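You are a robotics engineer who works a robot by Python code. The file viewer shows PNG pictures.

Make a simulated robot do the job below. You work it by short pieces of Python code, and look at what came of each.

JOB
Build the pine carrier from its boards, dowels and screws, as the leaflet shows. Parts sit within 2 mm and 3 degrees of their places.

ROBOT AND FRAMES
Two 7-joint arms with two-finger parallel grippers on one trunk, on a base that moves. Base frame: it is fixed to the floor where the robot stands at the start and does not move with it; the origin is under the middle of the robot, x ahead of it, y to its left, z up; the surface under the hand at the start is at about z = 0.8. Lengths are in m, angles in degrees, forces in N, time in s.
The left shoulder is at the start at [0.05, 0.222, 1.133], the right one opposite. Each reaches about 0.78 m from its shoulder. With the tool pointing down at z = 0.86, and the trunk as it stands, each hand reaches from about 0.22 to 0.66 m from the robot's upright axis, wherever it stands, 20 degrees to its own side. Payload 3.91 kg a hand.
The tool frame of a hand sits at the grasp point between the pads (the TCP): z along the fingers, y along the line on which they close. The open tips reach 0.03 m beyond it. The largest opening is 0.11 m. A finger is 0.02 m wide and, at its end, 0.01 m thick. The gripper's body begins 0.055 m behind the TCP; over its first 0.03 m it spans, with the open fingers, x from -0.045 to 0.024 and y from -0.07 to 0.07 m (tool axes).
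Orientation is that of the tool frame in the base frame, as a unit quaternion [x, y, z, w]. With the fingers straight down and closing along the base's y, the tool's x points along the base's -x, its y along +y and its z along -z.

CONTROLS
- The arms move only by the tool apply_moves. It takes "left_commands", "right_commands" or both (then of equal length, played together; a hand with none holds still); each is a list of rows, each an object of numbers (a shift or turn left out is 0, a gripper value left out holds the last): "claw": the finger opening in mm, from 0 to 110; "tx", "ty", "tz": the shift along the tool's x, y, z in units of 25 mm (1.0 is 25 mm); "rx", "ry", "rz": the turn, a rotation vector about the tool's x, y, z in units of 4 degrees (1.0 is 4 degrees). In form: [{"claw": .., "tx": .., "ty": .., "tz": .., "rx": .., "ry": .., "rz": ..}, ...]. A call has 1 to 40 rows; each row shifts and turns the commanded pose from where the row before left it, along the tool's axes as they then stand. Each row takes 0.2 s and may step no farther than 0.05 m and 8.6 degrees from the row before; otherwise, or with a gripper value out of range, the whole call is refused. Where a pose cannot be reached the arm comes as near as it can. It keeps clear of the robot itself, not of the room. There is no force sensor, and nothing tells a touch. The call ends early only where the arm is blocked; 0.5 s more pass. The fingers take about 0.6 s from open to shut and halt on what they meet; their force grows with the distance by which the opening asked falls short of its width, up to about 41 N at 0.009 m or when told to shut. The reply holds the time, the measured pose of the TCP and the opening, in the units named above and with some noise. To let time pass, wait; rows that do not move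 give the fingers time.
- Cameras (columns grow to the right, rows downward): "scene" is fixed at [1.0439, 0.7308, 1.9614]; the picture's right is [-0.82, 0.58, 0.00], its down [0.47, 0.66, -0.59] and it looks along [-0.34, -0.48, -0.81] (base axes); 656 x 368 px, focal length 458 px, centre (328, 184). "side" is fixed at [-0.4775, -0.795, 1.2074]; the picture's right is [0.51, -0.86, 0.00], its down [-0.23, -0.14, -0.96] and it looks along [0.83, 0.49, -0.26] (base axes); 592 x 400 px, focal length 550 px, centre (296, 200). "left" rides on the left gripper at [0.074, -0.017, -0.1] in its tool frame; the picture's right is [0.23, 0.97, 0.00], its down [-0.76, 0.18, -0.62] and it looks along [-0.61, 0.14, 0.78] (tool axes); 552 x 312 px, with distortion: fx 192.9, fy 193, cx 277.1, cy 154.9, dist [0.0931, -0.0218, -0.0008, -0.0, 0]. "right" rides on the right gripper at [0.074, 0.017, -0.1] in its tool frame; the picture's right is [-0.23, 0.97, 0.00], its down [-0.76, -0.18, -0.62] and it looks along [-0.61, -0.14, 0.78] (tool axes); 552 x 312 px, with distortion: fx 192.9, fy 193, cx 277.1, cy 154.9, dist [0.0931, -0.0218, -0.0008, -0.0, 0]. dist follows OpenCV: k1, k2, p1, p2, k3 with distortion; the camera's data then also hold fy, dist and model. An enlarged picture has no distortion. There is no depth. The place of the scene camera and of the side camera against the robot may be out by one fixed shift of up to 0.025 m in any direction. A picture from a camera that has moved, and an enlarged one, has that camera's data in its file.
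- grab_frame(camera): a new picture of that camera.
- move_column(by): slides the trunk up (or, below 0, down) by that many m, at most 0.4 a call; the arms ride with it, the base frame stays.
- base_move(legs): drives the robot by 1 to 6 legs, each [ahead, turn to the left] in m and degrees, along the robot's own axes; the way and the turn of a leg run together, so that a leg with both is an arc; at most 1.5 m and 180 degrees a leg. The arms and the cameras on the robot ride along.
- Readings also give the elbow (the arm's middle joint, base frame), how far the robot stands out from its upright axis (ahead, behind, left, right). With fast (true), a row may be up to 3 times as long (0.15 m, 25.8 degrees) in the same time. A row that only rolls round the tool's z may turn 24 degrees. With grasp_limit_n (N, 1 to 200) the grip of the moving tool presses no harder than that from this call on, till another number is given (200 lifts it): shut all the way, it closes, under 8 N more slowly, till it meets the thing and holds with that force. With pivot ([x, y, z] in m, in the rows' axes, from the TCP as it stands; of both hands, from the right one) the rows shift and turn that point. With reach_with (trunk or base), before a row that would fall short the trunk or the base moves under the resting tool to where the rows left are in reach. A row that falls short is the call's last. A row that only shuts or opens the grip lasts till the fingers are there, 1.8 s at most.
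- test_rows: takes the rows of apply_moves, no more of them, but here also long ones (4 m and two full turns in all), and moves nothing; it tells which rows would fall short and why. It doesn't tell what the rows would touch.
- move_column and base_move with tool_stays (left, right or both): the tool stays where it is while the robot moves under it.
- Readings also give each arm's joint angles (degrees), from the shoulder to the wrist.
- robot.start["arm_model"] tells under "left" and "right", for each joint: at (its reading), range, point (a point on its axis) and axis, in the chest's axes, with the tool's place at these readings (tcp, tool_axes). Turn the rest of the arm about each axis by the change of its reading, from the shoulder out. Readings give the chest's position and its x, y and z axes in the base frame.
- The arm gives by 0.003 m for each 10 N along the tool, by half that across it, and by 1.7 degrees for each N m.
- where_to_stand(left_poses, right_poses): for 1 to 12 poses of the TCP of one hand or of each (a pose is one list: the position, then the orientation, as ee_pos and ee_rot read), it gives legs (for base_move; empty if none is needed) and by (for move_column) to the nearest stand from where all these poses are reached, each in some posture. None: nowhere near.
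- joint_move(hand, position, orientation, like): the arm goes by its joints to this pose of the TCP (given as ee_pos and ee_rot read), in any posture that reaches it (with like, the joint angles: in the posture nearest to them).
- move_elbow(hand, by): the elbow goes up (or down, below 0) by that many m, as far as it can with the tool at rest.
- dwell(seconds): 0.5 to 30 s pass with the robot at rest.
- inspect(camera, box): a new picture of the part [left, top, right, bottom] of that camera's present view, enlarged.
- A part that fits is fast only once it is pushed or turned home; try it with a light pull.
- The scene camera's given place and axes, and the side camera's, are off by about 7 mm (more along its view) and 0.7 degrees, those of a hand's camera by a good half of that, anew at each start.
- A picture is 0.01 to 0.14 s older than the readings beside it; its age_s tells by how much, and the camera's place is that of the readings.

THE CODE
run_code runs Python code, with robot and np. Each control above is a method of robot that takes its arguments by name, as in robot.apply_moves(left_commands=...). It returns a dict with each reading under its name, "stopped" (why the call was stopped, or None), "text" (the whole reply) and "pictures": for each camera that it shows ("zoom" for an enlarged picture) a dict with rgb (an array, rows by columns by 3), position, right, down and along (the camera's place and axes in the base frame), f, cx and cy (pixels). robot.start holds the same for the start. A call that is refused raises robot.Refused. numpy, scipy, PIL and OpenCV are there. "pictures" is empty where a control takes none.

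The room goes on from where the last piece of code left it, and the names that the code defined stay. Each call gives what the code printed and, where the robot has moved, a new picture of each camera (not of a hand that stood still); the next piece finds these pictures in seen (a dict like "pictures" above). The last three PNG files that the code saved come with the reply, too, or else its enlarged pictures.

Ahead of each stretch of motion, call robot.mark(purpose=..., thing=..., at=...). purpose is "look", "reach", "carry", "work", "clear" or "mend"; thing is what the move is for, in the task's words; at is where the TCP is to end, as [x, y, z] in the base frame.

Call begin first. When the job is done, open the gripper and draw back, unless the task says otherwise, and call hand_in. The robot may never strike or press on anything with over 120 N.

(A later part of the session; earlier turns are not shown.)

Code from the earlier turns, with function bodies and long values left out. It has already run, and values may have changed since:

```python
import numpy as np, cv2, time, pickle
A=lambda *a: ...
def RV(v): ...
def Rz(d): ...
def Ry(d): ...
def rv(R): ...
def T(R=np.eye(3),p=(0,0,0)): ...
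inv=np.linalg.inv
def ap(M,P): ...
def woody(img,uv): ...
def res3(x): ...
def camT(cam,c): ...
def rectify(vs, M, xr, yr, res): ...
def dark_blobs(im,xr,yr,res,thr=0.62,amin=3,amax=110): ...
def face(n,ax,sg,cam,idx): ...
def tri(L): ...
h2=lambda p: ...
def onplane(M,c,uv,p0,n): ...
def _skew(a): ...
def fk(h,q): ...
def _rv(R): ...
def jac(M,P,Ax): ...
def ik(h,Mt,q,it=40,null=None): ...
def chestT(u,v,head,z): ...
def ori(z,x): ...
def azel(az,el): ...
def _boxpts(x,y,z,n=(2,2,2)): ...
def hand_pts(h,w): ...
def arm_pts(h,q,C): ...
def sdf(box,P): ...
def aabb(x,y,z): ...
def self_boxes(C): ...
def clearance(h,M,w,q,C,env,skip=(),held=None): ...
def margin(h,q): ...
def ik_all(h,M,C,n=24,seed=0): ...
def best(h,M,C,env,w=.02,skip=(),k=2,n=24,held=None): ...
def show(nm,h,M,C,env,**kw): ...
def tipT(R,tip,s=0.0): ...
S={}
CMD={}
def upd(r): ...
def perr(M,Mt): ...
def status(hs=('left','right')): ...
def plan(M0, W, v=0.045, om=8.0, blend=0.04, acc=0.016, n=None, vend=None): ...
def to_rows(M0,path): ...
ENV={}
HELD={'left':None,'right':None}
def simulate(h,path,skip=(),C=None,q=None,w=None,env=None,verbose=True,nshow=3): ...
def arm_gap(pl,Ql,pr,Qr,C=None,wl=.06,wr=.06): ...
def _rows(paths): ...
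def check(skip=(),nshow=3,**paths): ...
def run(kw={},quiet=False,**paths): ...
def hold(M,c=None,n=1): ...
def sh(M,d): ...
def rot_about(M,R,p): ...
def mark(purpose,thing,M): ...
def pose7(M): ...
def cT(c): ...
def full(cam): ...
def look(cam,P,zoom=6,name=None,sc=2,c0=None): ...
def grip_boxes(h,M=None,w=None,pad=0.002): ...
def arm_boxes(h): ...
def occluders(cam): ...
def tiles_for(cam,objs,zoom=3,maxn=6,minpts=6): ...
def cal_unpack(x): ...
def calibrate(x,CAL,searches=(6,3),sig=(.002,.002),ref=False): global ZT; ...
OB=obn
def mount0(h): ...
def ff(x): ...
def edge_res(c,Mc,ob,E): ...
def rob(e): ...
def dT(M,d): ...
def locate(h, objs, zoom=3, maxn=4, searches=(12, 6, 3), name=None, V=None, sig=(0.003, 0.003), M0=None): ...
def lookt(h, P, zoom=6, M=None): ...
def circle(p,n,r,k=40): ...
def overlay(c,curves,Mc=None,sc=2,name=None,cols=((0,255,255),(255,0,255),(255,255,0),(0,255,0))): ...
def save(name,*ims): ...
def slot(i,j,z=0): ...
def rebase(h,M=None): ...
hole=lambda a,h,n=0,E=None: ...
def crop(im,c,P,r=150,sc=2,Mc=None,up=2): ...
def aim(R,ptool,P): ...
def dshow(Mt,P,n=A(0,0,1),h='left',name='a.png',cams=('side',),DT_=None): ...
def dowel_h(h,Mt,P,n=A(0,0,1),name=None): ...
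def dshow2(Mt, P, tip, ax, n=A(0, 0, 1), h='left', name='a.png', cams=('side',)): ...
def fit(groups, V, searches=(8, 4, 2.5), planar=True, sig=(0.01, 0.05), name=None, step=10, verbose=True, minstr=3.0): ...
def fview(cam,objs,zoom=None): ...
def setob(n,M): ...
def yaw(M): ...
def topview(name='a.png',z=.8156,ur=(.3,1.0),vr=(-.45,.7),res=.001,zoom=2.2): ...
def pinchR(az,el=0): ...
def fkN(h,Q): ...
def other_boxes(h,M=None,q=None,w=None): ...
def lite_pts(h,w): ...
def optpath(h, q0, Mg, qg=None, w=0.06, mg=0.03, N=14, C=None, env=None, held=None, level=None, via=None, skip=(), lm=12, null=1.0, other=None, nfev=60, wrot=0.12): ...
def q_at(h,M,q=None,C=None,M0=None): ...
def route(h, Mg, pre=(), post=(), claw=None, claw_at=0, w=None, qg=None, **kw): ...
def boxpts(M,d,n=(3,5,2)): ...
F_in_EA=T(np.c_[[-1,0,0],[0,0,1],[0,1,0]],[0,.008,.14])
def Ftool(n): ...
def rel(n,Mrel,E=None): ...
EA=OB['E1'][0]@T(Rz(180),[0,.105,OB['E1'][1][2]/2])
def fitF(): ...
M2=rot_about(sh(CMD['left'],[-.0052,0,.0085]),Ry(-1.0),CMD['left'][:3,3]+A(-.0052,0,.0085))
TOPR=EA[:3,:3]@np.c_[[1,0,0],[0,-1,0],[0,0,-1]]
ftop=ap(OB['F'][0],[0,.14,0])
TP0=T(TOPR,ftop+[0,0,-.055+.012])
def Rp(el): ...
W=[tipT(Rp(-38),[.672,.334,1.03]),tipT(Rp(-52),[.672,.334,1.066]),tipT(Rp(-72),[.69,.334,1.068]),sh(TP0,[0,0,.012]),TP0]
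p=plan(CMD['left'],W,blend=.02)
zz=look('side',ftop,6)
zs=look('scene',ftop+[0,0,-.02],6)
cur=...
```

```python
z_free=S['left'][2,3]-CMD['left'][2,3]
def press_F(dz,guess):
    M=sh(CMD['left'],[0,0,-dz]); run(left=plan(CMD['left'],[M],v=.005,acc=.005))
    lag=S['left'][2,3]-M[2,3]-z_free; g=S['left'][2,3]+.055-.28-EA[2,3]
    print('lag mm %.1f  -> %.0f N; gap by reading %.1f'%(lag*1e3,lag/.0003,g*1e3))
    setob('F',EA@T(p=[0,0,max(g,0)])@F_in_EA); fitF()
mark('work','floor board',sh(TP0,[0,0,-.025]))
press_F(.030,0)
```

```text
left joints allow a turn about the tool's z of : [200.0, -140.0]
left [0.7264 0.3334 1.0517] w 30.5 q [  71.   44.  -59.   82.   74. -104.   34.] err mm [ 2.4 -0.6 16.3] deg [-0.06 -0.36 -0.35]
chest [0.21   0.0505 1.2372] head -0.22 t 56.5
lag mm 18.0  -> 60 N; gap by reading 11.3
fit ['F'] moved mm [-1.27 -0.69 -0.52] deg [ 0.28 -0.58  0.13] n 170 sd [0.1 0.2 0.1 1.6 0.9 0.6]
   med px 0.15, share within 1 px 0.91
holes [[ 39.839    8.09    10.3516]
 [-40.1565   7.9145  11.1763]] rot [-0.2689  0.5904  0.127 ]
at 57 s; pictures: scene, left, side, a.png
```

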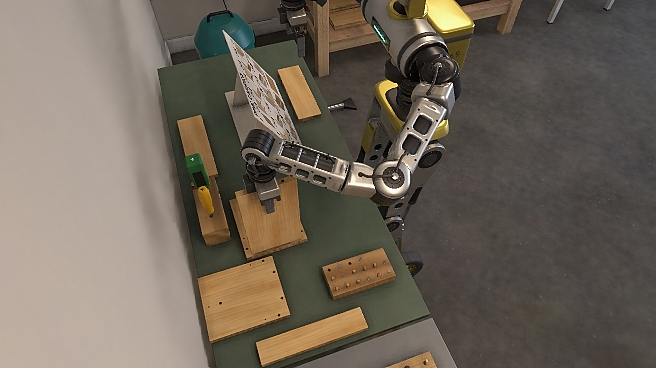

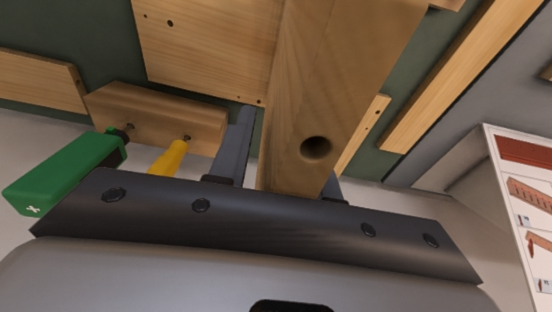

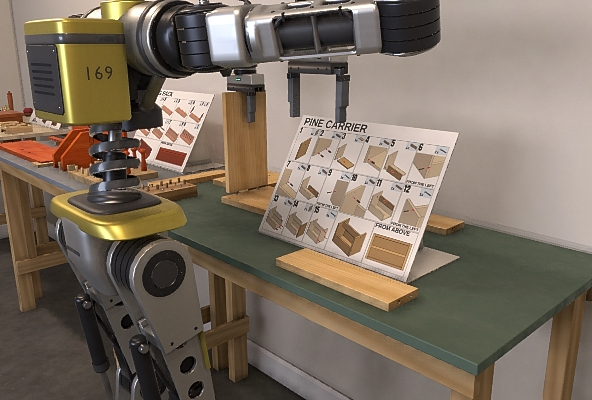

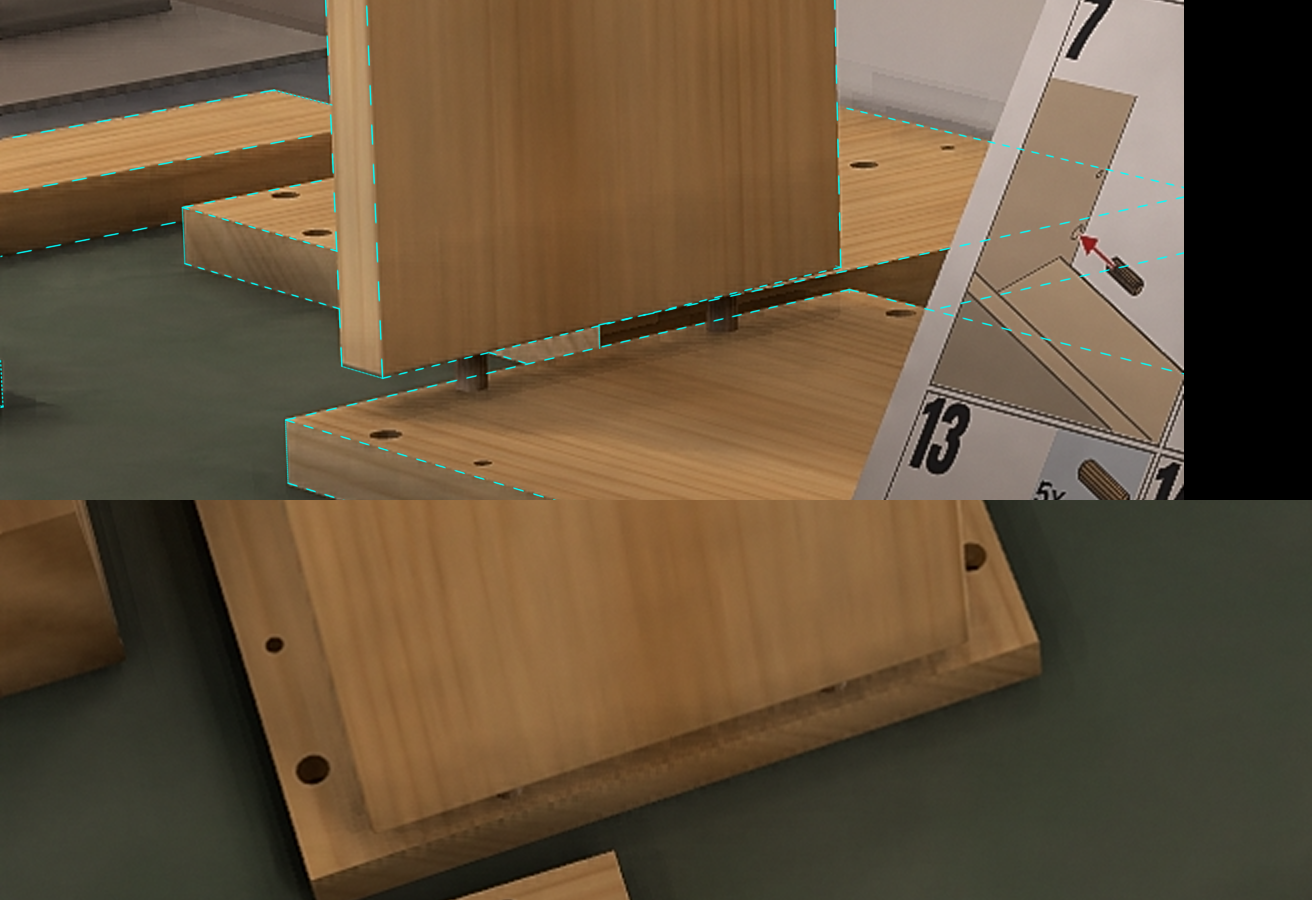

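```python
press_F(.0095,0)
```

```text
left joints allow a turn about the tool's z of : [200.0, -140.0]
left [0.7263 0.3324 1.0489] w 30.5 q [  71.   44.  -59.   82.   74. -104.   33.] err mm [ 2.3 -1.7 23. ] deg [-0.18 -0.37 -0.24]
chest [0.2103 0.05   1.2363] head -0.21 t 57.2
lag mm 24.7  -> 82 N; gap by reading 8.5
fit ['F'] moved mm [-1.24 -1.03 -0.43] deg [ 0.42 -0.57  0.12] n 172 sd [0.1 0.2 0.1 1.5 0.8 0.6]
   med px 0.16, share within 1 px 0.96
holes [[ 39.8526   8.0907   7.6544]
 [-40.1432   7.9272   8.457 ]] rot [-0.4043  0.5744  0.1192]
at 57 s; pictures: scene, side, a.png
```

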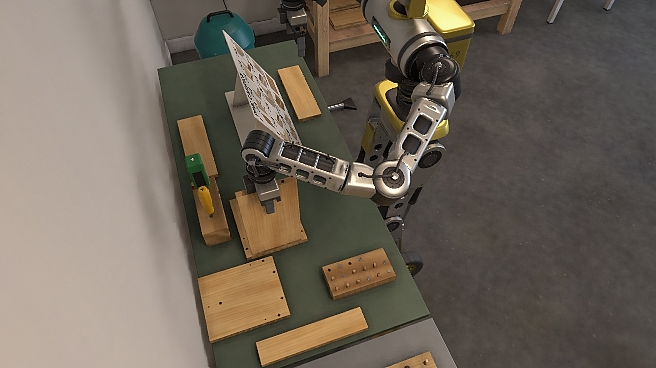

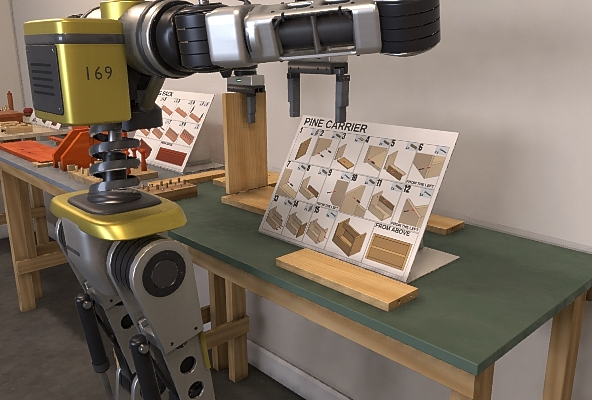

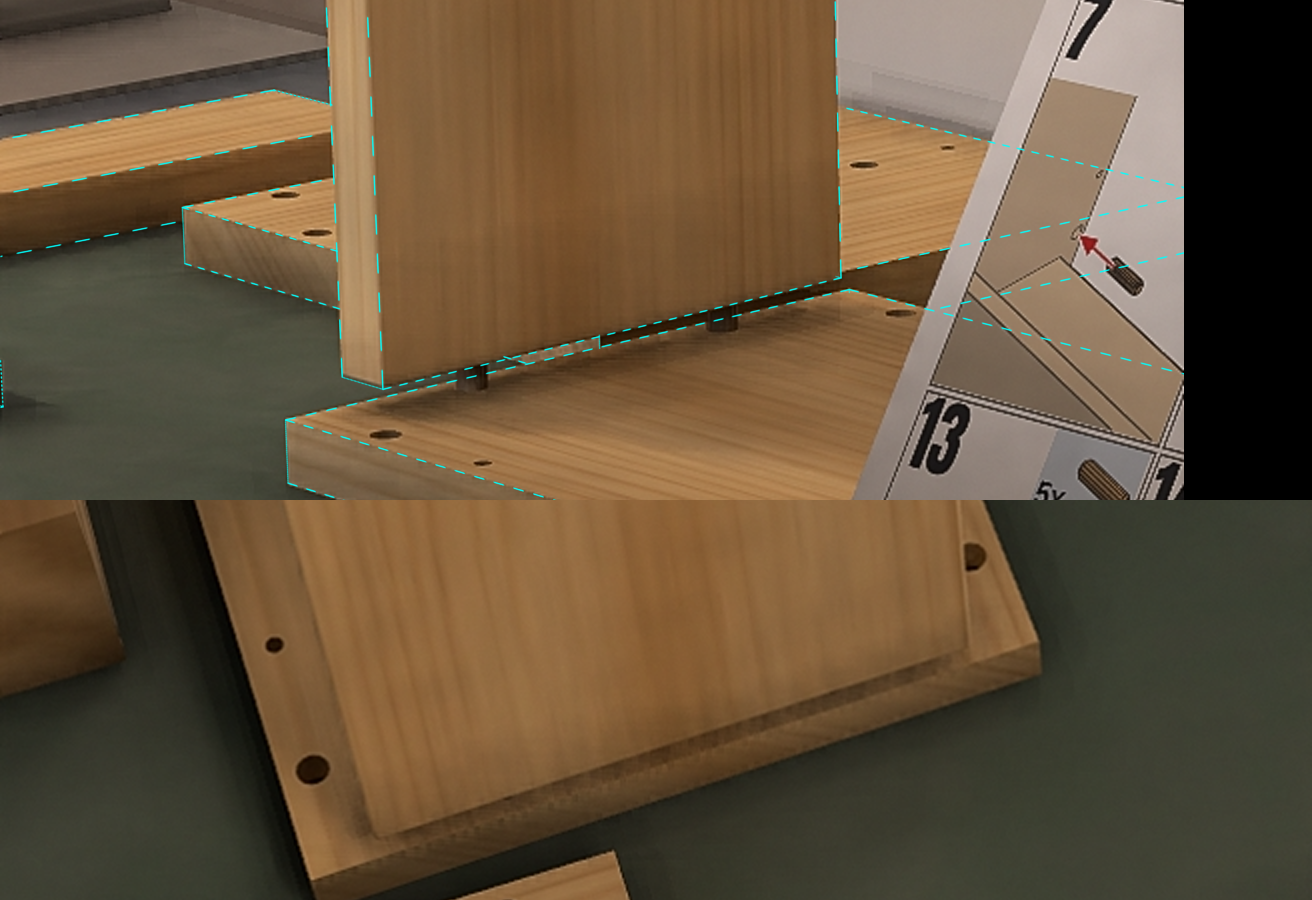

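```python
def rock_F(du,dz,dv=0):
    M=sh(CMD['left'],[du,dv,-dz]); run(left=plan(CMD['left'],[M],v=.004,acc=.004))
    lag=S['left'][2,3]-M[2,3]-z_free; g=S['left'][2,3]+.055-.28-EA[2,3]-.0005
    print('lag mm %.1f  -> %.0f N; gap by reading %.1f'%(lag*1e3,lag/.0003,g*1e3))
    setob('F',EA@T(p=[0,0,max(g,0)])@F_in_EA); fitF()
rock_F(.007,0,.001)
```

```text
left joints allow a turn about the tool's z of : [200.0, -140.0]
left [0.7293 0.3338 1.0483] w 30.5 q [  71.   43.  -60.   80.   74. -104.   32.] err mm [-1.7 -1.2 22.4] deg [-0.03  0.23 -0.35]
chest [0.208  0.0501 1.2352] head -0.20 t 57.8
lag mm 24.1  -> 80 N; gap by reading 7.4
fit ['F'] moved mm [ 0.24 -1.01 -1.6 ] deg [0.   0.3  0.13] n 182 sd [0.1 0.1 0.1 0.6 0.6 0.6]
   med px 0.13, share within 1 px 0.93
holes [[ 40.5251   9.0856   5.9868]
 [-39.4736   8.9066   5.5625]] rot [-0.008  -0.3039  0.1282]
at 58 s; pictures: scene, side, a.png
```

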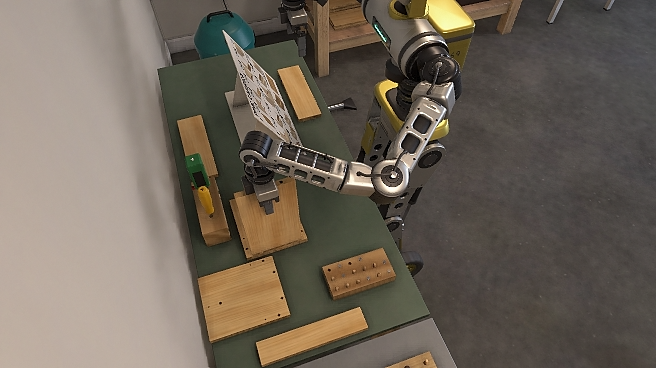

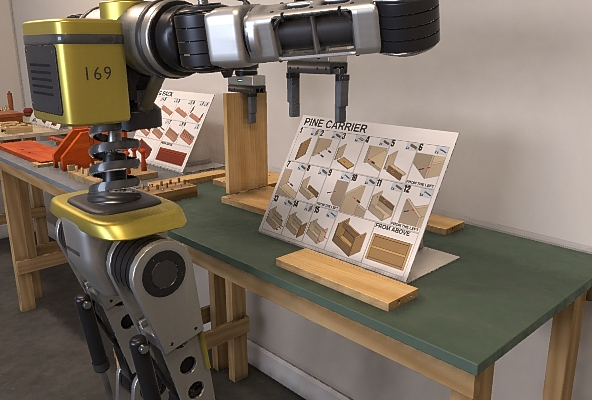

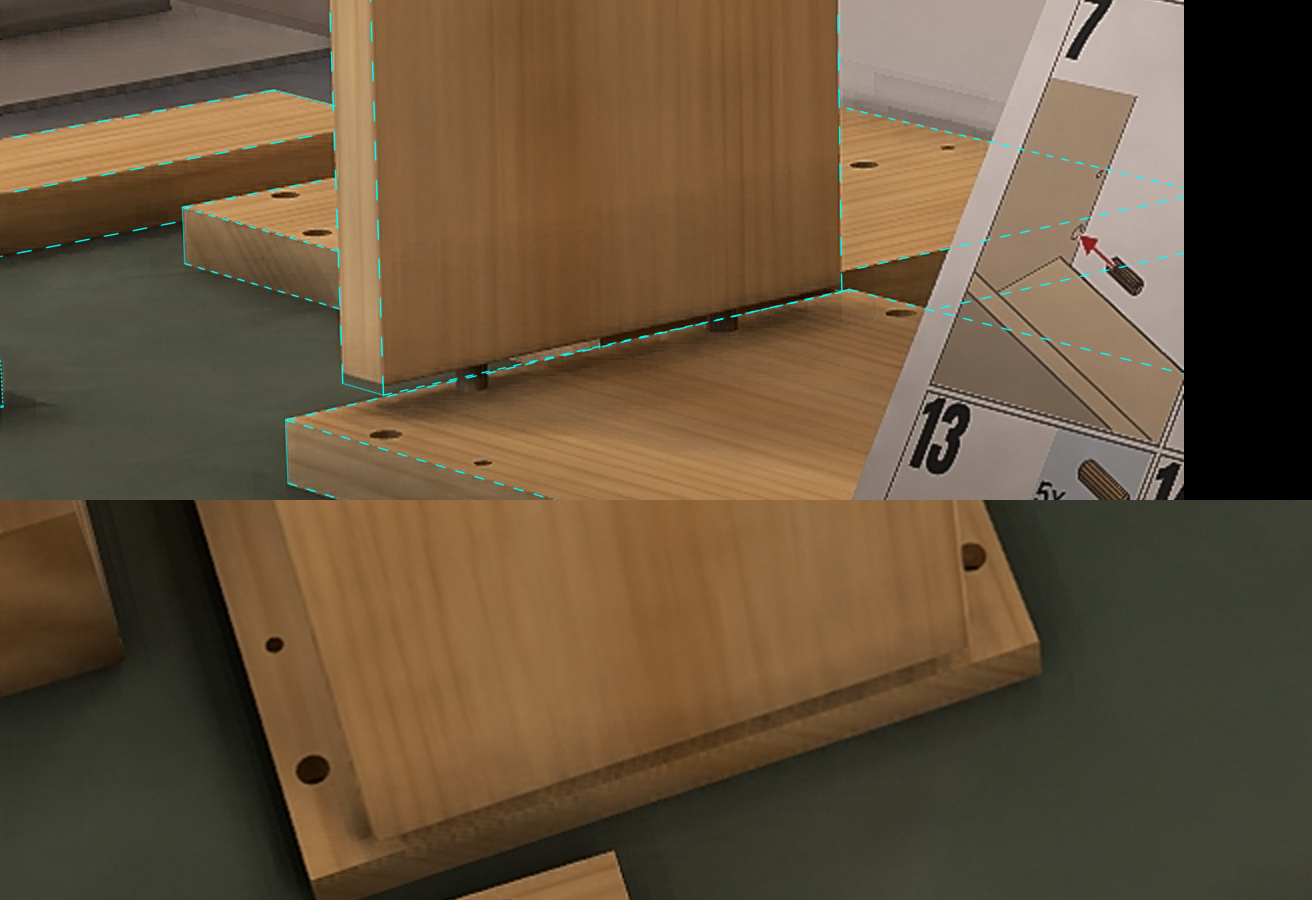

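```python
def rock_seq(seq):
    p=[]; M=CMD['left']
    for du,dz in seq:
        N=sh(M,[du,0,-dz]); p+=plan(M,[N],v=.007,acc=.005); M=N
    run(left=p)
    lag=S['left'][2,3]-M[2,3]-z_free; g=S['left'][2,3]+.055-.28-EA[2,3]-.0003
    print('lag mm %.1f  -> %.0f N; gap by reading %.1f'%(lag*1e3,lag/.0003,g*1e3))
    zz=look('side',hole(0,.008,.02)); save('a.png',overlay(zz,[ap(EA,[[a,.016,n] for a in (.073,-.073) for n in np.arange(0,.0101,.002)])],sc=2)[250:550])
rock_seq([(-.011,.0006),(.017,.0012),(-.017,.0012),(.017,.0012)])
```

```text
left joints allow a turn about the tool's z of : [200.0, -140.0]
left [0.7319 0.3342 1.0452] w 30.5 q [  71.   43.  -59.   79.   73. -104.   32.] err mm [-5.1 -0.9 23.5] deg [-0.08 -0.24 -0.24]
chest [0.2081 0.05   1.2358] head -0.19 t 61.2
lag mm 25.2  -> 84 N; gap by reading 4.5
at 61 s; pictures: scene, side, a.png
```

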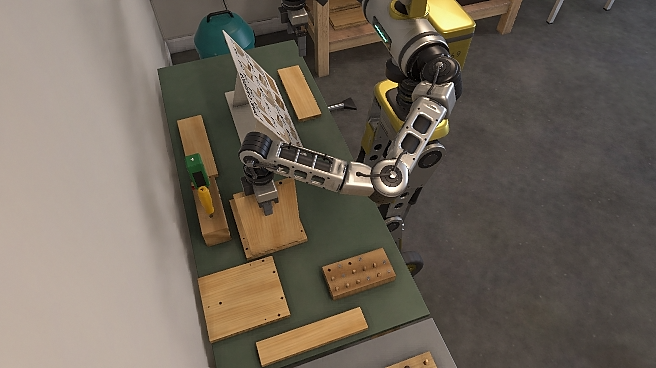

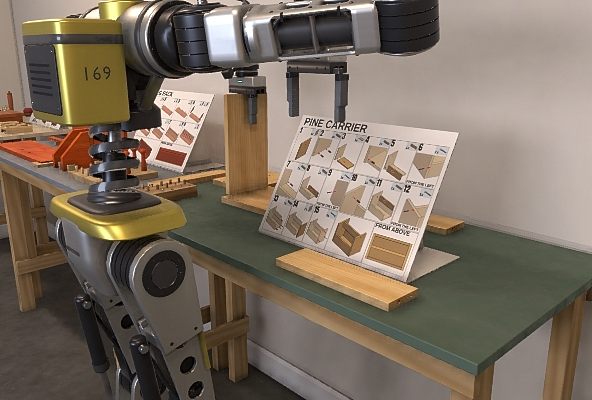

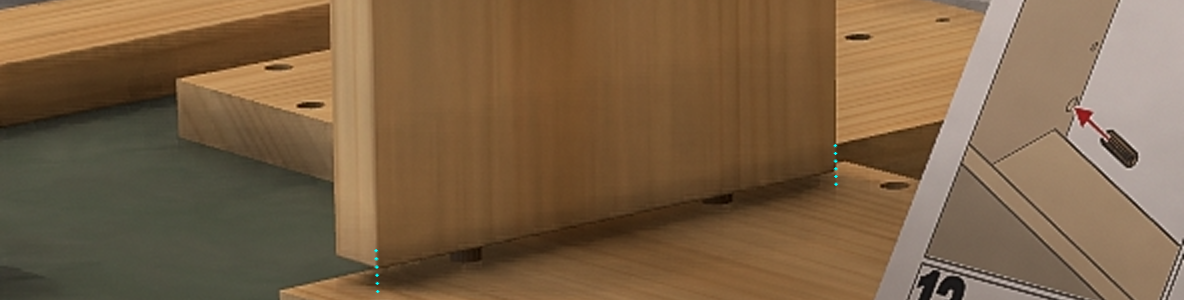

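```python
rock_seq([(-.020,.0006),(.023,.001),(-.023,.001),(.023,.001)])
```

```text
left joints allow a turn about the tool's z of : [200.0, -150.0]
left [0.7354 0.3336 1.0424] w 30.5 q [  71.   42.  -60.   78.   73. -103.   31.] err mm [-4.6 -1.5 24.3] deg [-0.08 -0.24 -0.24]
chest [0.2078 0.0499 1.2353] head -0.19 t 64.7
lag mm 26.0  -> 87 N; gap by reading 1.7
at 65 s; pictures: scene, left, side, a.png
```

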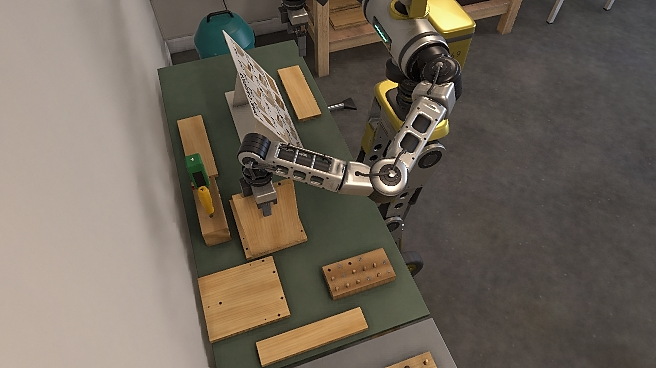

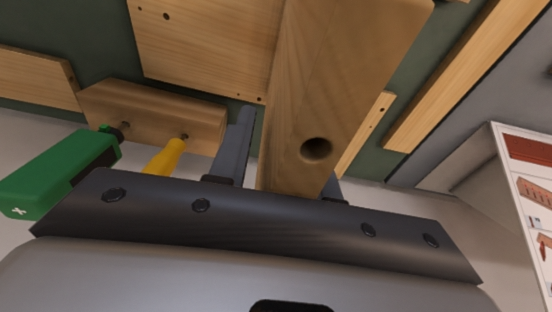

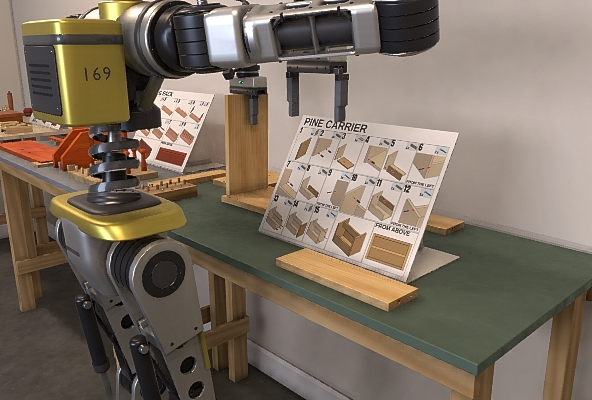

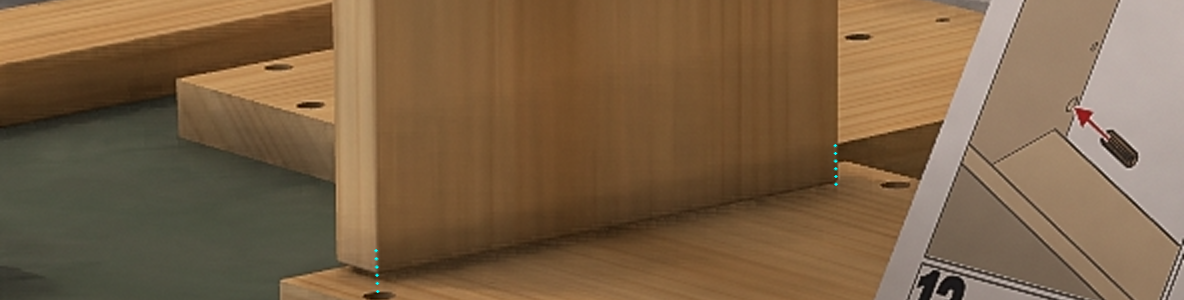

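```python
rock_seq([(-.021,.0003),(.0165,.0003),(-.013,0),(.0115,0),(-.0055,0)])
```

```text
left joints allow a turn about the tool's z of : [200.0, -140.0]
left [0.728  0.3328 1.0413] w 30.5 q [  70.   44.  -59.   81.   73. -103.   33.] err mm [-0.5 -2.3 23.8] deg [-0.19 -0.26 -0.24]
chest [0.2097 0.0508 1.2354] head -0.23 t 67.9
lag mm 25.5  -> 85 N; gap by reading 0.6
at 68 s; pictures: scene, left, side, a.png
```

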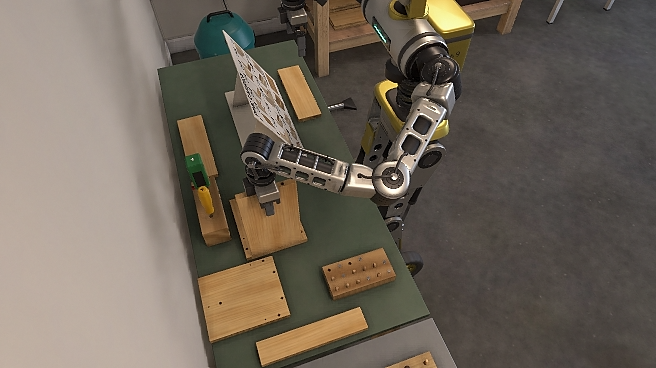

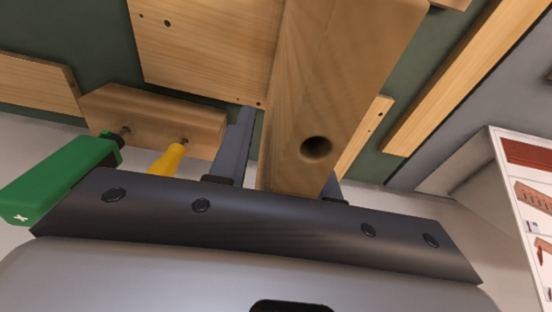

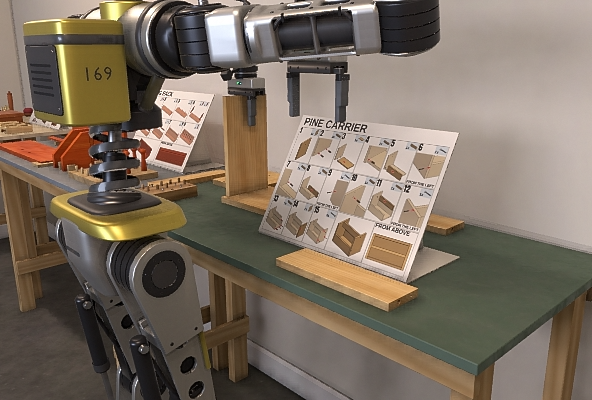

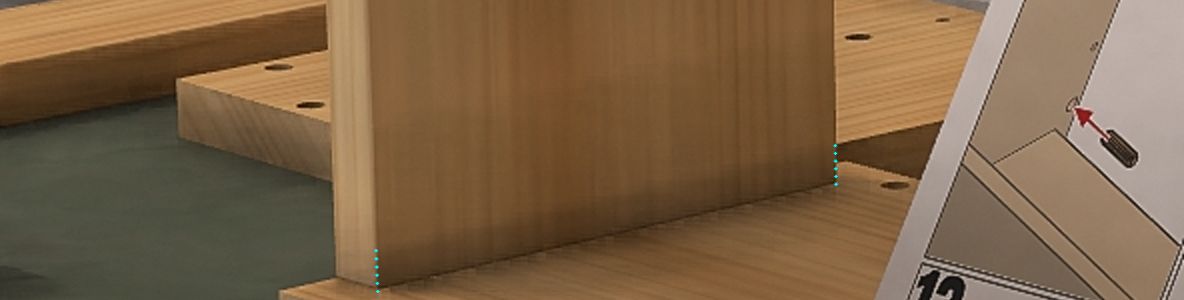

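```python
setob('F',EA@T(p=[0,0,.0005])@F_in_EA)
V=[fview('scene',['F']),look('side',hole(0,.008,.04)),look('side',hole(0,.008,.2)),look('scene',hole(0,.008,.03))]
for c in V: c['occ']=occluders(c['cam'])
fit([['F']],V,planar=False,searches=(5,3,2))
D=rel('F',F_in_EA); print('holes',ap(D,[[.04,.008,0],[-.04,.008,0]])*1e3,'rot',np.degrees(rv(D[:3,:3])))
fit([['E1']],V+[fview('scene',['E1'])],searches=(4,2))
zz=V[1]; im=overlay(zz,[ap(EA,[[a,.016,n] for a in (.080,-.080) for n in np.arange(0,.0041,.002)])],sc=5)
save('a.png',np.hstack([crop(im,zz,hole(a,.016,0),200,5,up=1.5) for a in (.073,-.073)]))
```

```text
fit ['F'] moved mm [-0.28 -0.84 -0.38] deg [ 0.25 -0.1  -0.07] n 265 sd [0.1 0.1 0.  0.7 0.5 0.3]
   med px 0.11, share within 1 px 0.95
holes [[ 40.0345   8.1768   0.0504]
 [-39.9653   8.2709   0.2011]] rot [-0.2503  0.108  -0.0672]
fit ['E1'] moved mm [0.01 0.5  0.  ] deg [-0.    0.   -0.14] n 294 sd [0.  0.  0.  0.  0.  0.3]
   med px 0.14, share within 1 px 0.85
at 68 s; pictures: a.png
```

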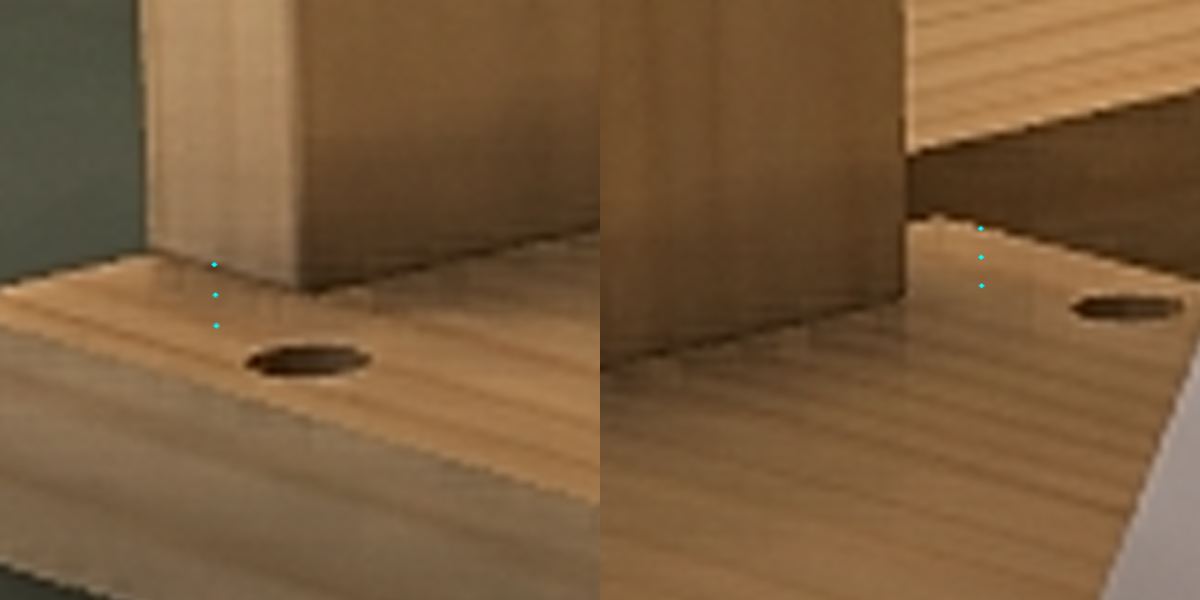

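```python
lib10=r'''
E_in_EA=inv(T(Rz(180),[0,.105,.0078]))
REL={'E1':E_in_EA,'F':F_in_EA}
PINS={}
def setEA(M):
    global EA
    EA=M.copy()
    for n,R_ in REL.items(): OB[n]=(EA@R_,OB[n][1]); ENV[n]=OB[n]
    for n,(R_,d) in PINS.items(): ENV[n]=(EA@R_,d)
def towerEA(u,v,psi): return T(Rz(psi+180),[u,v,.8154])@T(p=[0,-.105,0])
def asm_views(extra=()):
    V=[fview('scene',list(REL)),fview('side',list(REL))]+list(extra)
    for c in V: c['occ']=occluders(c['cam'])
    return V
def fitEA(V=None,planar=True,searches=(10,5,2.5),name=None,**kw):
    D=fit([list(REL)],V or asm_views(),searches=searches,planar=planar,name=name,**kw)[0]; setEA(D@EA)
    c=ap(EA,[0,.105,0]); print('   End A centre',c.round(4),'a',EA[:3,0].round(3),'n',EA[:3,2].round(3),'psi %.2f'%((yaw(EA)+360)%360-180))
def asm_pts(): return np.vstack([boxpts(REL[n],OB[n][1],(3,4,2)) for n in REL])
def env_wo(*names): return {k:v for k,v in ENV.items() if k not in names}
'''
open('/workdir/lib10.py','w').write(lib10); exec(lib10)
ENV.pop('dA',None); setEA(EA)
U=sh(CMD['left'],[0,-.001,.0255+.001])
mark('work','floor board',U)
run(left=plan(CMD['left'],[U],v=.012,acc=.008)+hold(U,0),quiet=True)
GA=inv(U)@EA
tgtEA=towerEA(.62,.25,215); Tt=tgtEA@inv(GA)
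def carryW(EA0,EA1,G,lift=.02,n=8,turn=None):
    # carry the upright assembly: turn about the vertical by `turn` degrees
    c0,c1=ap(EA0,[0,.07,0]),ap(EA1,[0,.07,0]); turn=((yaw(EA1)-yaw(EA0)+180)%360-180) if turn is None else turn; W=[]
    for f in np.linspace(0,1,n+1):
        R=Rz(turn*f)@EA0[:3,:3] if f<1 else EA1[:3,:3]; c=c0+(c1-c0)*f+[0,0,lift]; W.append(T(R,c-R@A(0,.07,0))@inv(G))
    return W
W=carryW(EA,tgtEA,GA,lift=.025,turn=-146.2)+[sh(Tt,[0,0,.004])]
p=plan(CMD['left'],W,blend=.015,om=8)
HELD['left']=ap(GA,asm_pts()); keep=dict(ENV); ENV.pop('E1'); ENV.pop('F'); check(left=p,nshow=6); ENV.update(keep)
```

```text
left joints allow a turn about the tool's z of : [200.0, -140.0]
left 21 rows; ik err 0.0 mm; limit margin (8, 6, 1); q end [  76.   31.  -70.   96.   79. -103.  -83.] clear [(4, 'held', 'bench', 20), (16, 'held', 'E2', 0), (25, 'held', 'holder', 0), (40, 'held', 'plate', 6), (51, 'body', 'sheet', 20), (52, 'held', 'driver', 0)]
arm gap (0.248, 'box', 'body', 19)
test_rows: every row is in reach
at 70 s; pictures: scene, right, left, side
```

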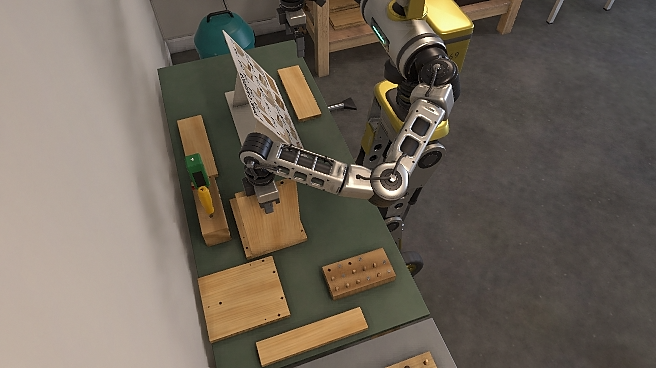

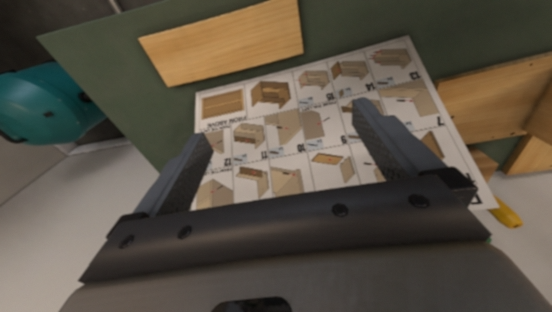

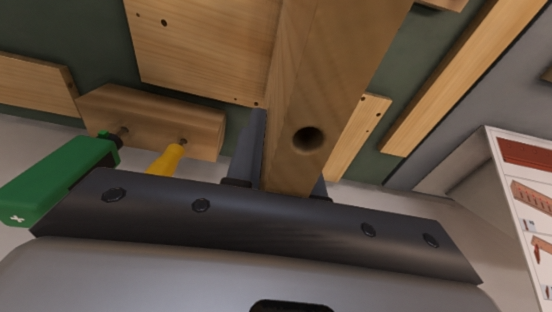

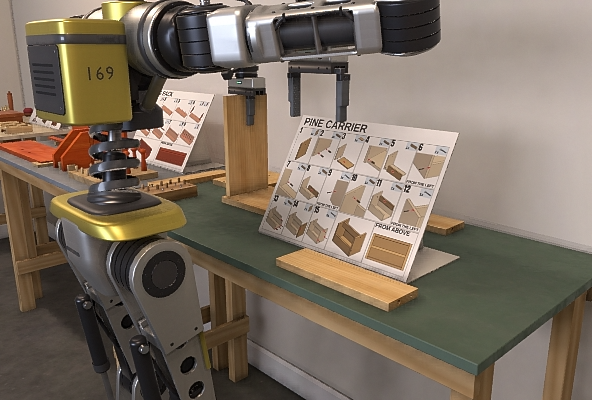

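```python
def envEA(M,extra={}):
    e=dict(ENV)
    for n,R_ in {**REL,**extra}.items(): e[n]=(M@R_,OB[n][1])
    return e
S1_in=T(np.c_[[0,1,0],[0,0,-1],[-1,0,0]],[-.082,.0427,.14]); S2_in=T(np.c_[[0,1,0],[0,0,1],[1,0,0]],[.082,.0427,.14])
print(np.linalg.det(S1_in[:3,:3]),np.linalg.det(S2_in[:3,:3]))
def leanR(az,tilt):
    # tool leaning towards azimuth az (hand on that side), camera on the lower side
    z=-azel(az,90-tilt); return ori(z,azel(az,-tilt))
C=S['C']; e=envEA(tgtEA)
R=leanR(170,32); show('dowel in','left',tipT(R,ap(tgtEA,[-.082,.028,.012])),C,e,n=16)
show('dowel pick','left',tipT(leanR(180,32),slot(2,1,.008)),C,e,n=16)
for sx in (1,-1):
    Gs=inv(tipT(ori([0,0,-1],[0,sx,0]),OB['S1'][0][:3,3]+[0,0,-.0056]))@OB['S1'][0]
    show('S1 pick %d'%sx,'right',OB['S1'][0]@inv(Gs),C,e,w=.105,n=16,k=1)
    show('S1 place','right',tgtEA@T(p=[0,0,.02])@S1_in@inv(Gs),C,e,w=.084,n=16,k=1)
e=envEA(tgtEA,{'S1':S1_in})
for sx in (1,-1):
    show('side top %d'%sx,'right',tgtEA@T(ori([0,0,-1],[0,sx,0]),[-.082,.028,.28-.055+.012]),C,e,n=16,k=1)
    show('floor top %d'%sx,'right',tgtEA@T(ori([0,0,-1],[sx,0,0]),[-.02,.008,.28-.045]),C,e,n=16,k=1)
tw=towerEA(.53,.33,80); piv=ap(tw,[.09,0,-.0156]); Sp=rot_about(tw,RV(tw[:3,1]*np.pi/2),piv); print(Sp.round(3)); e=envEA(Sp,{'S1':S1_in})
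for sx in (1,-1):
    show('hold tipped %d'%sx,'right',Sp@T(ori([0,0,-1],[sx,0,0]),[-.02,.008,.28-.045]),C,e,n=16,k=1)
sh_=ap(Sp,[-.082,.064,-.0156]); nn=Sp[:3,2]; print(sh_)
show('screw in','left',tipT(ori(nn,[0,0,1]),sh_-nn*.02),C,e,n=16)
```

```text
1.0 1.0
dowel in left 
    0.022 [ -2.  16. -36. 119.  -5. -80.  30.] (0.0214, 'box', 'F') elbow [0.27 0.34 0.94]
    0.022 [  0.  19. -40. 119.  -3. -80.  35.] (0.0214, 'box', 'F') elbow [0.28 0.36 0.95]
dowel pick left 
    0.050 [-32.  33.  28. 115.  45. -63.  -8.] (0.0513, 'body', 'pins') elbow [0.15 0.44 1.02]
    0.050 [-32.  33.  28. 115.  45. -63.  -8.] (0.0513, 'body', 'pins') elbow [0.15 0.44 1.02]
S1 pick 1 right 
    0.037 [  63.   76. -110.  123. -125.   57.  -32.] (0.0365, 'body', 'sheet') elbow [ 0.34 -0.46  1.19]
S1 place right 
    0.050 [ 38.  21. -98. 112. 123.  62. -87.] (0.0523, 'body', 'sheet') elbow [ 0.44 -0.26  1.01]
S1 pick -1 right 
    0.037 [  64.   76. -112.  123.   55.  -57.  -31.] (0.0365, 'body', 'sheet') elbow [ 0.34 -0.46  1.19]
S1 place right 
    0.050 [ 30.  21. -90. 112. -59. -56. -91.] (0.0523, 'body', 'sheet') elbow [ 0.41 -0.26  0.99]
side top 1 right 
    0.012 [ 91.  -1. -90.  86. -89.  91. -38.] (0.012, 'body', 'F') elbow [ 0.56 -0.15  1.24]
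floor top 1 right 
    0.010 [ 90.  -8. -89.  65. -90.  91.  38.] (0.0102, 'body', 'F') elbow [ 0.56 -0.11  1.24]
side top -1 right 
    0.012 [ 88.  -1. -87.  86. -92.  93. 142.] (0.012, 'body', 'F') elbow [ 0.56 -0.15  1.23]
floor top -1 right 
    0.010 [  95.   -8.  -97.   65.  -82.   86. -142.] (0.0102, 'body', 'F') elbow [ 0.55 -0.11  1.26]
[[-0.     0.985 -0.174  0.408]
 [-0.    -0.174 -0.985  0.244]
 [-1.     0.     0.     0.89 ]
 [ 0.     0.     0.     1.   ]]
hold tipped 1 right 
    0.010 [  37.   55. -118.  118.   45.   37.  -24.] (0.0102, 'body', 'F') elbow [ 0.37 -0.41  1.08]
hold tipped -1 right 
    0.010 [ -24.   48.  -43.  118.  -37.   33. -135.] (0.0102, 'body', 'F') elbow [ 0.19 -0.38  1.04]
[0.474  0.2485 0.9718]
screw in left 
    0.050 [  29.   77.  -73.   96.  -11.   78. -131.] (0.0738, 'wrist', 'pins') elbow [0.31 0.56 1.16]
    0.050 [  22.   76.  -64.   96.  -13.   79. -129.] (0.0738, 'wrist', 'pins') elbow [0.31 0.56 1.16]
at 70 s; pictures: none, as the robot has not moved
```

```python
mark('carry','end board with floor',Tt)
run(left=p)
setEA(CMD['left']@GA)
fitEA(planar=False,searches=(16,6,3),name='a.png')
print('End A corners z',ap(EA,[[a,h,-.0156] for a in (-.09,.09) for h in (0,.21)])[:,2])
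```

```text
left joints allow a turn about the tool's z of : [90.0, -260.0]
left [0.6746 0.1685 1.0465] w 15.6 q [  77.   30.  -72.   95.   80. -102.  -83.] err mm [ 0.7 -0.1 -1.5] deg [0.02 0.77 0.04]
chest [0.2132 0.0517 1.2359] head -0.22 t 74.5
fit ['E1', 'F'] moved mm [ 0.07 -3.4   2.36] deg [-0.26  0.95  0.01] n 183 sd [0.1 0.1 0.1 0.7 0.6 0.8]
   med px 0.15, share within 1 px 0.98
   End A centre [0.619  0.2463 0.8221] a [ 0.819  0.574 -0.016] n [0.017 0.004 1.   ] psi -144.98
End A corners z [0.8073 0.8085 0.8044 0.8056]
at 75 s; pictures: scene, left, side, a.png
```

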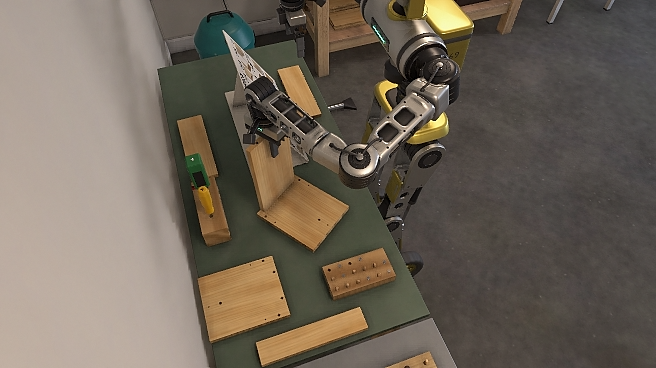

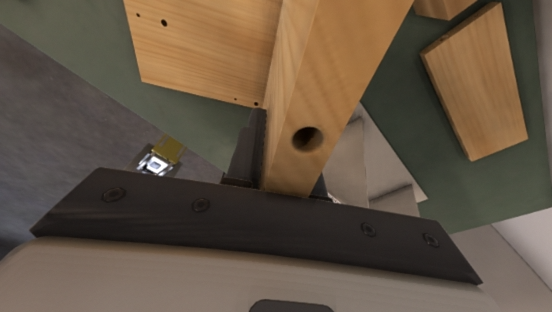

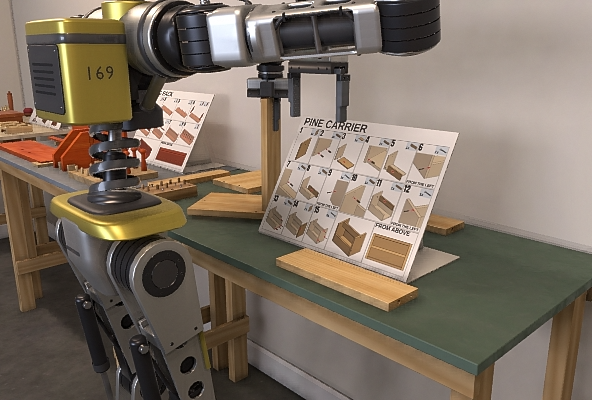

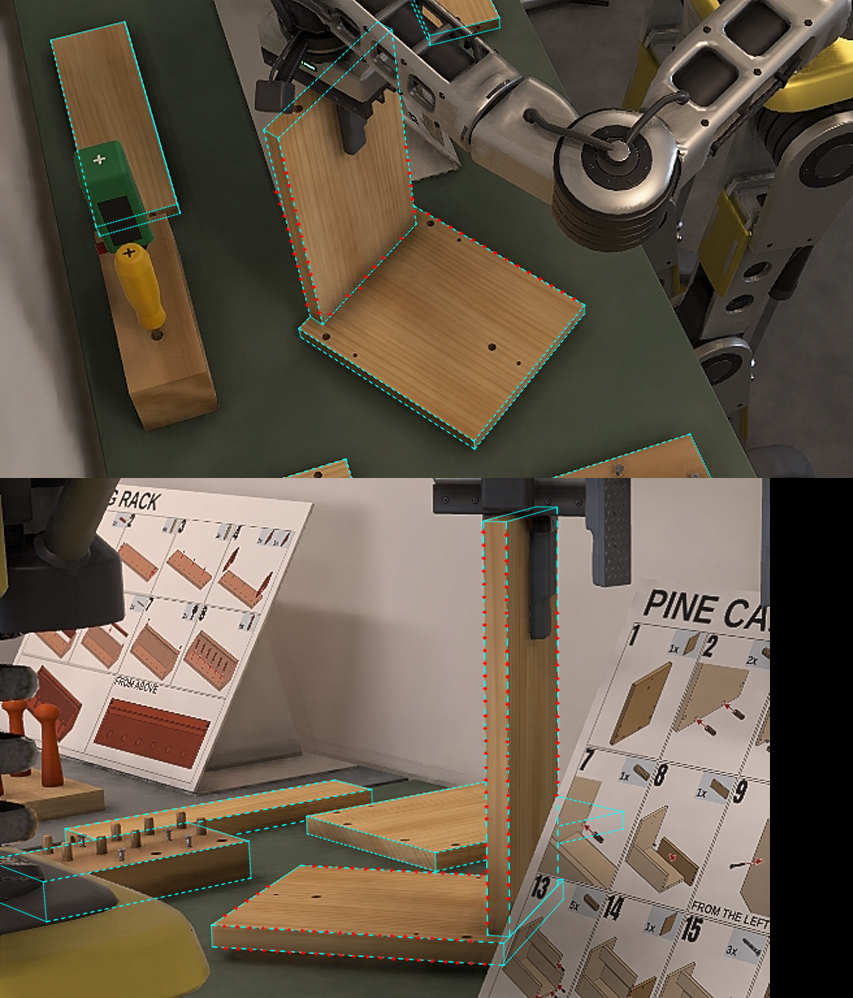

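```python
GA=inv(CMD['left'])@EA; c=ap(EA,[0,.105,0]); tgtEA=towerEA(c[0],c[1],215); Td=sh(tgtEA@inv(GA),[0,0,-.0003])
run(left=plan(CMD['left'],[Td],acc=.004)+hold(Td,45),quiet=True)
HELD['left']=None; setEA(tgtEA)
TILT=32; XC=.005
def dowel_grasp(P,az,clear=.0013):
    R=leanR(az,TILT); hgt=clear+(.01-XC)*np.sin(np.radians(TILT)); return aim(R,[XC,0,.03],P+[0,0,hgt])
GD=dowel_grasp(slot(4,1),180)
mark('reach','dowel',GD)
W=route('left',sh(GD,[-.008,0,.04]),pre=[sh(Td,[0,0,.09])],post=[sh(GD,[-.003,0,.018])],claw=19,claw_at=4,w=.045)
p=plan(CMD['left'],W,blend=.02); check(left=p,nshow=5)
```

```text
left joints allow a turn about the tool's z of : [90.0, -260.0]
optpath left costs [np.float64(0.036), np.float64(0.062), np.float64(0.139)] len 0.47 q end [  63.  112. -113.  127.   27.  -21.   56.]
left 23 rows; ik err 0.0 mm; limit margin (6, 6, 2); q end [  65.  107. -118.  124.   18.  -20.   66.] clear [(4, 'tip', 'pins', 22), (11, 'finger', 'F', 0), (13, 'tip', 'F', 2), (19, 'tip', 'block', 22), (50, 'tip', 'bench', 22)]
arm gap (0.245, 'box', 'body', 0)
test_rows: every row is in reach
at 76 s; pictures: scene, left, side
```

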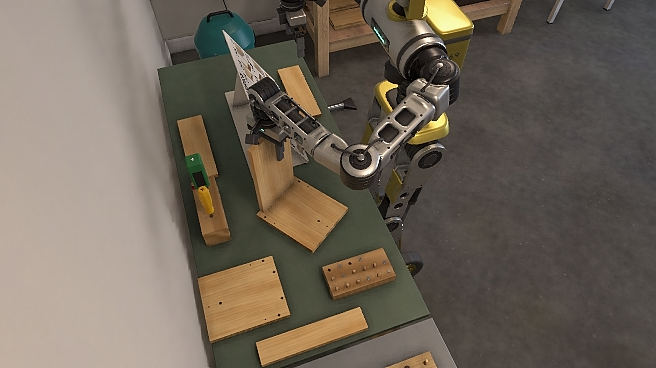

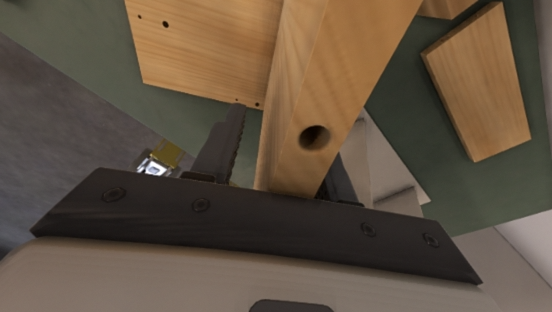

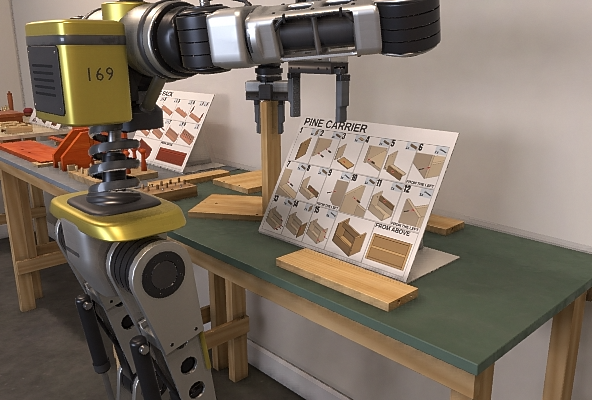

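```python
src=open('/workdir/lib9.py').read()
src=src.replace("nul*null,np.maximum","nul*null,np.maximum(Q[1:,1:2]-np.radians(72),0)*.25,np.maximum")
src=src.replace("c=np.linalg.norm(q-q0)","c=np.linalg.norm(q-q0)+3*max(0,q[1]-1.35)+3*max(0,-q[1])").replace("[:3]; out=[]","[:4]; out=[]").replace("[round(o[0],3) for o in out]","[round(float(o[0]),3) for o in out]")
open('/workdir/lib9.py','w').write(src); exec(src)
W=route('left',sh(GD,[-.008,0,.04]),pre=[sh(Td,[0,0,.09])],post=[sh(GD,[-.003,0,.018])],claw=19,claw_at=4,w=.045)
p=plan(CMD['left'],W,blend=.02); check(left=p,nshow=5)
```

```text
optpath left costs [0.058, 0.081, 0.102, 0.151] len 0.49 q end [-54.  36.  40. 127.  54. -56.  -3.]
left 27 rows; ik err 0.0 mm; limit margin (0, 5, 20); q end [ 12. 105. -75. 124. 164.  20. -71.] clear [(4, 'tip', 'pins', 26), (11, 'finger', 'F', 0), (13, 'tip', 'F', 2), (19, 'tip', 'block', 26), (50, 'tip', 'bench', 26)]
arm gap (0.245, 'box', 'body', 0)
test_rows: every row is in reach
at 76 s; pictures: scene, side
```

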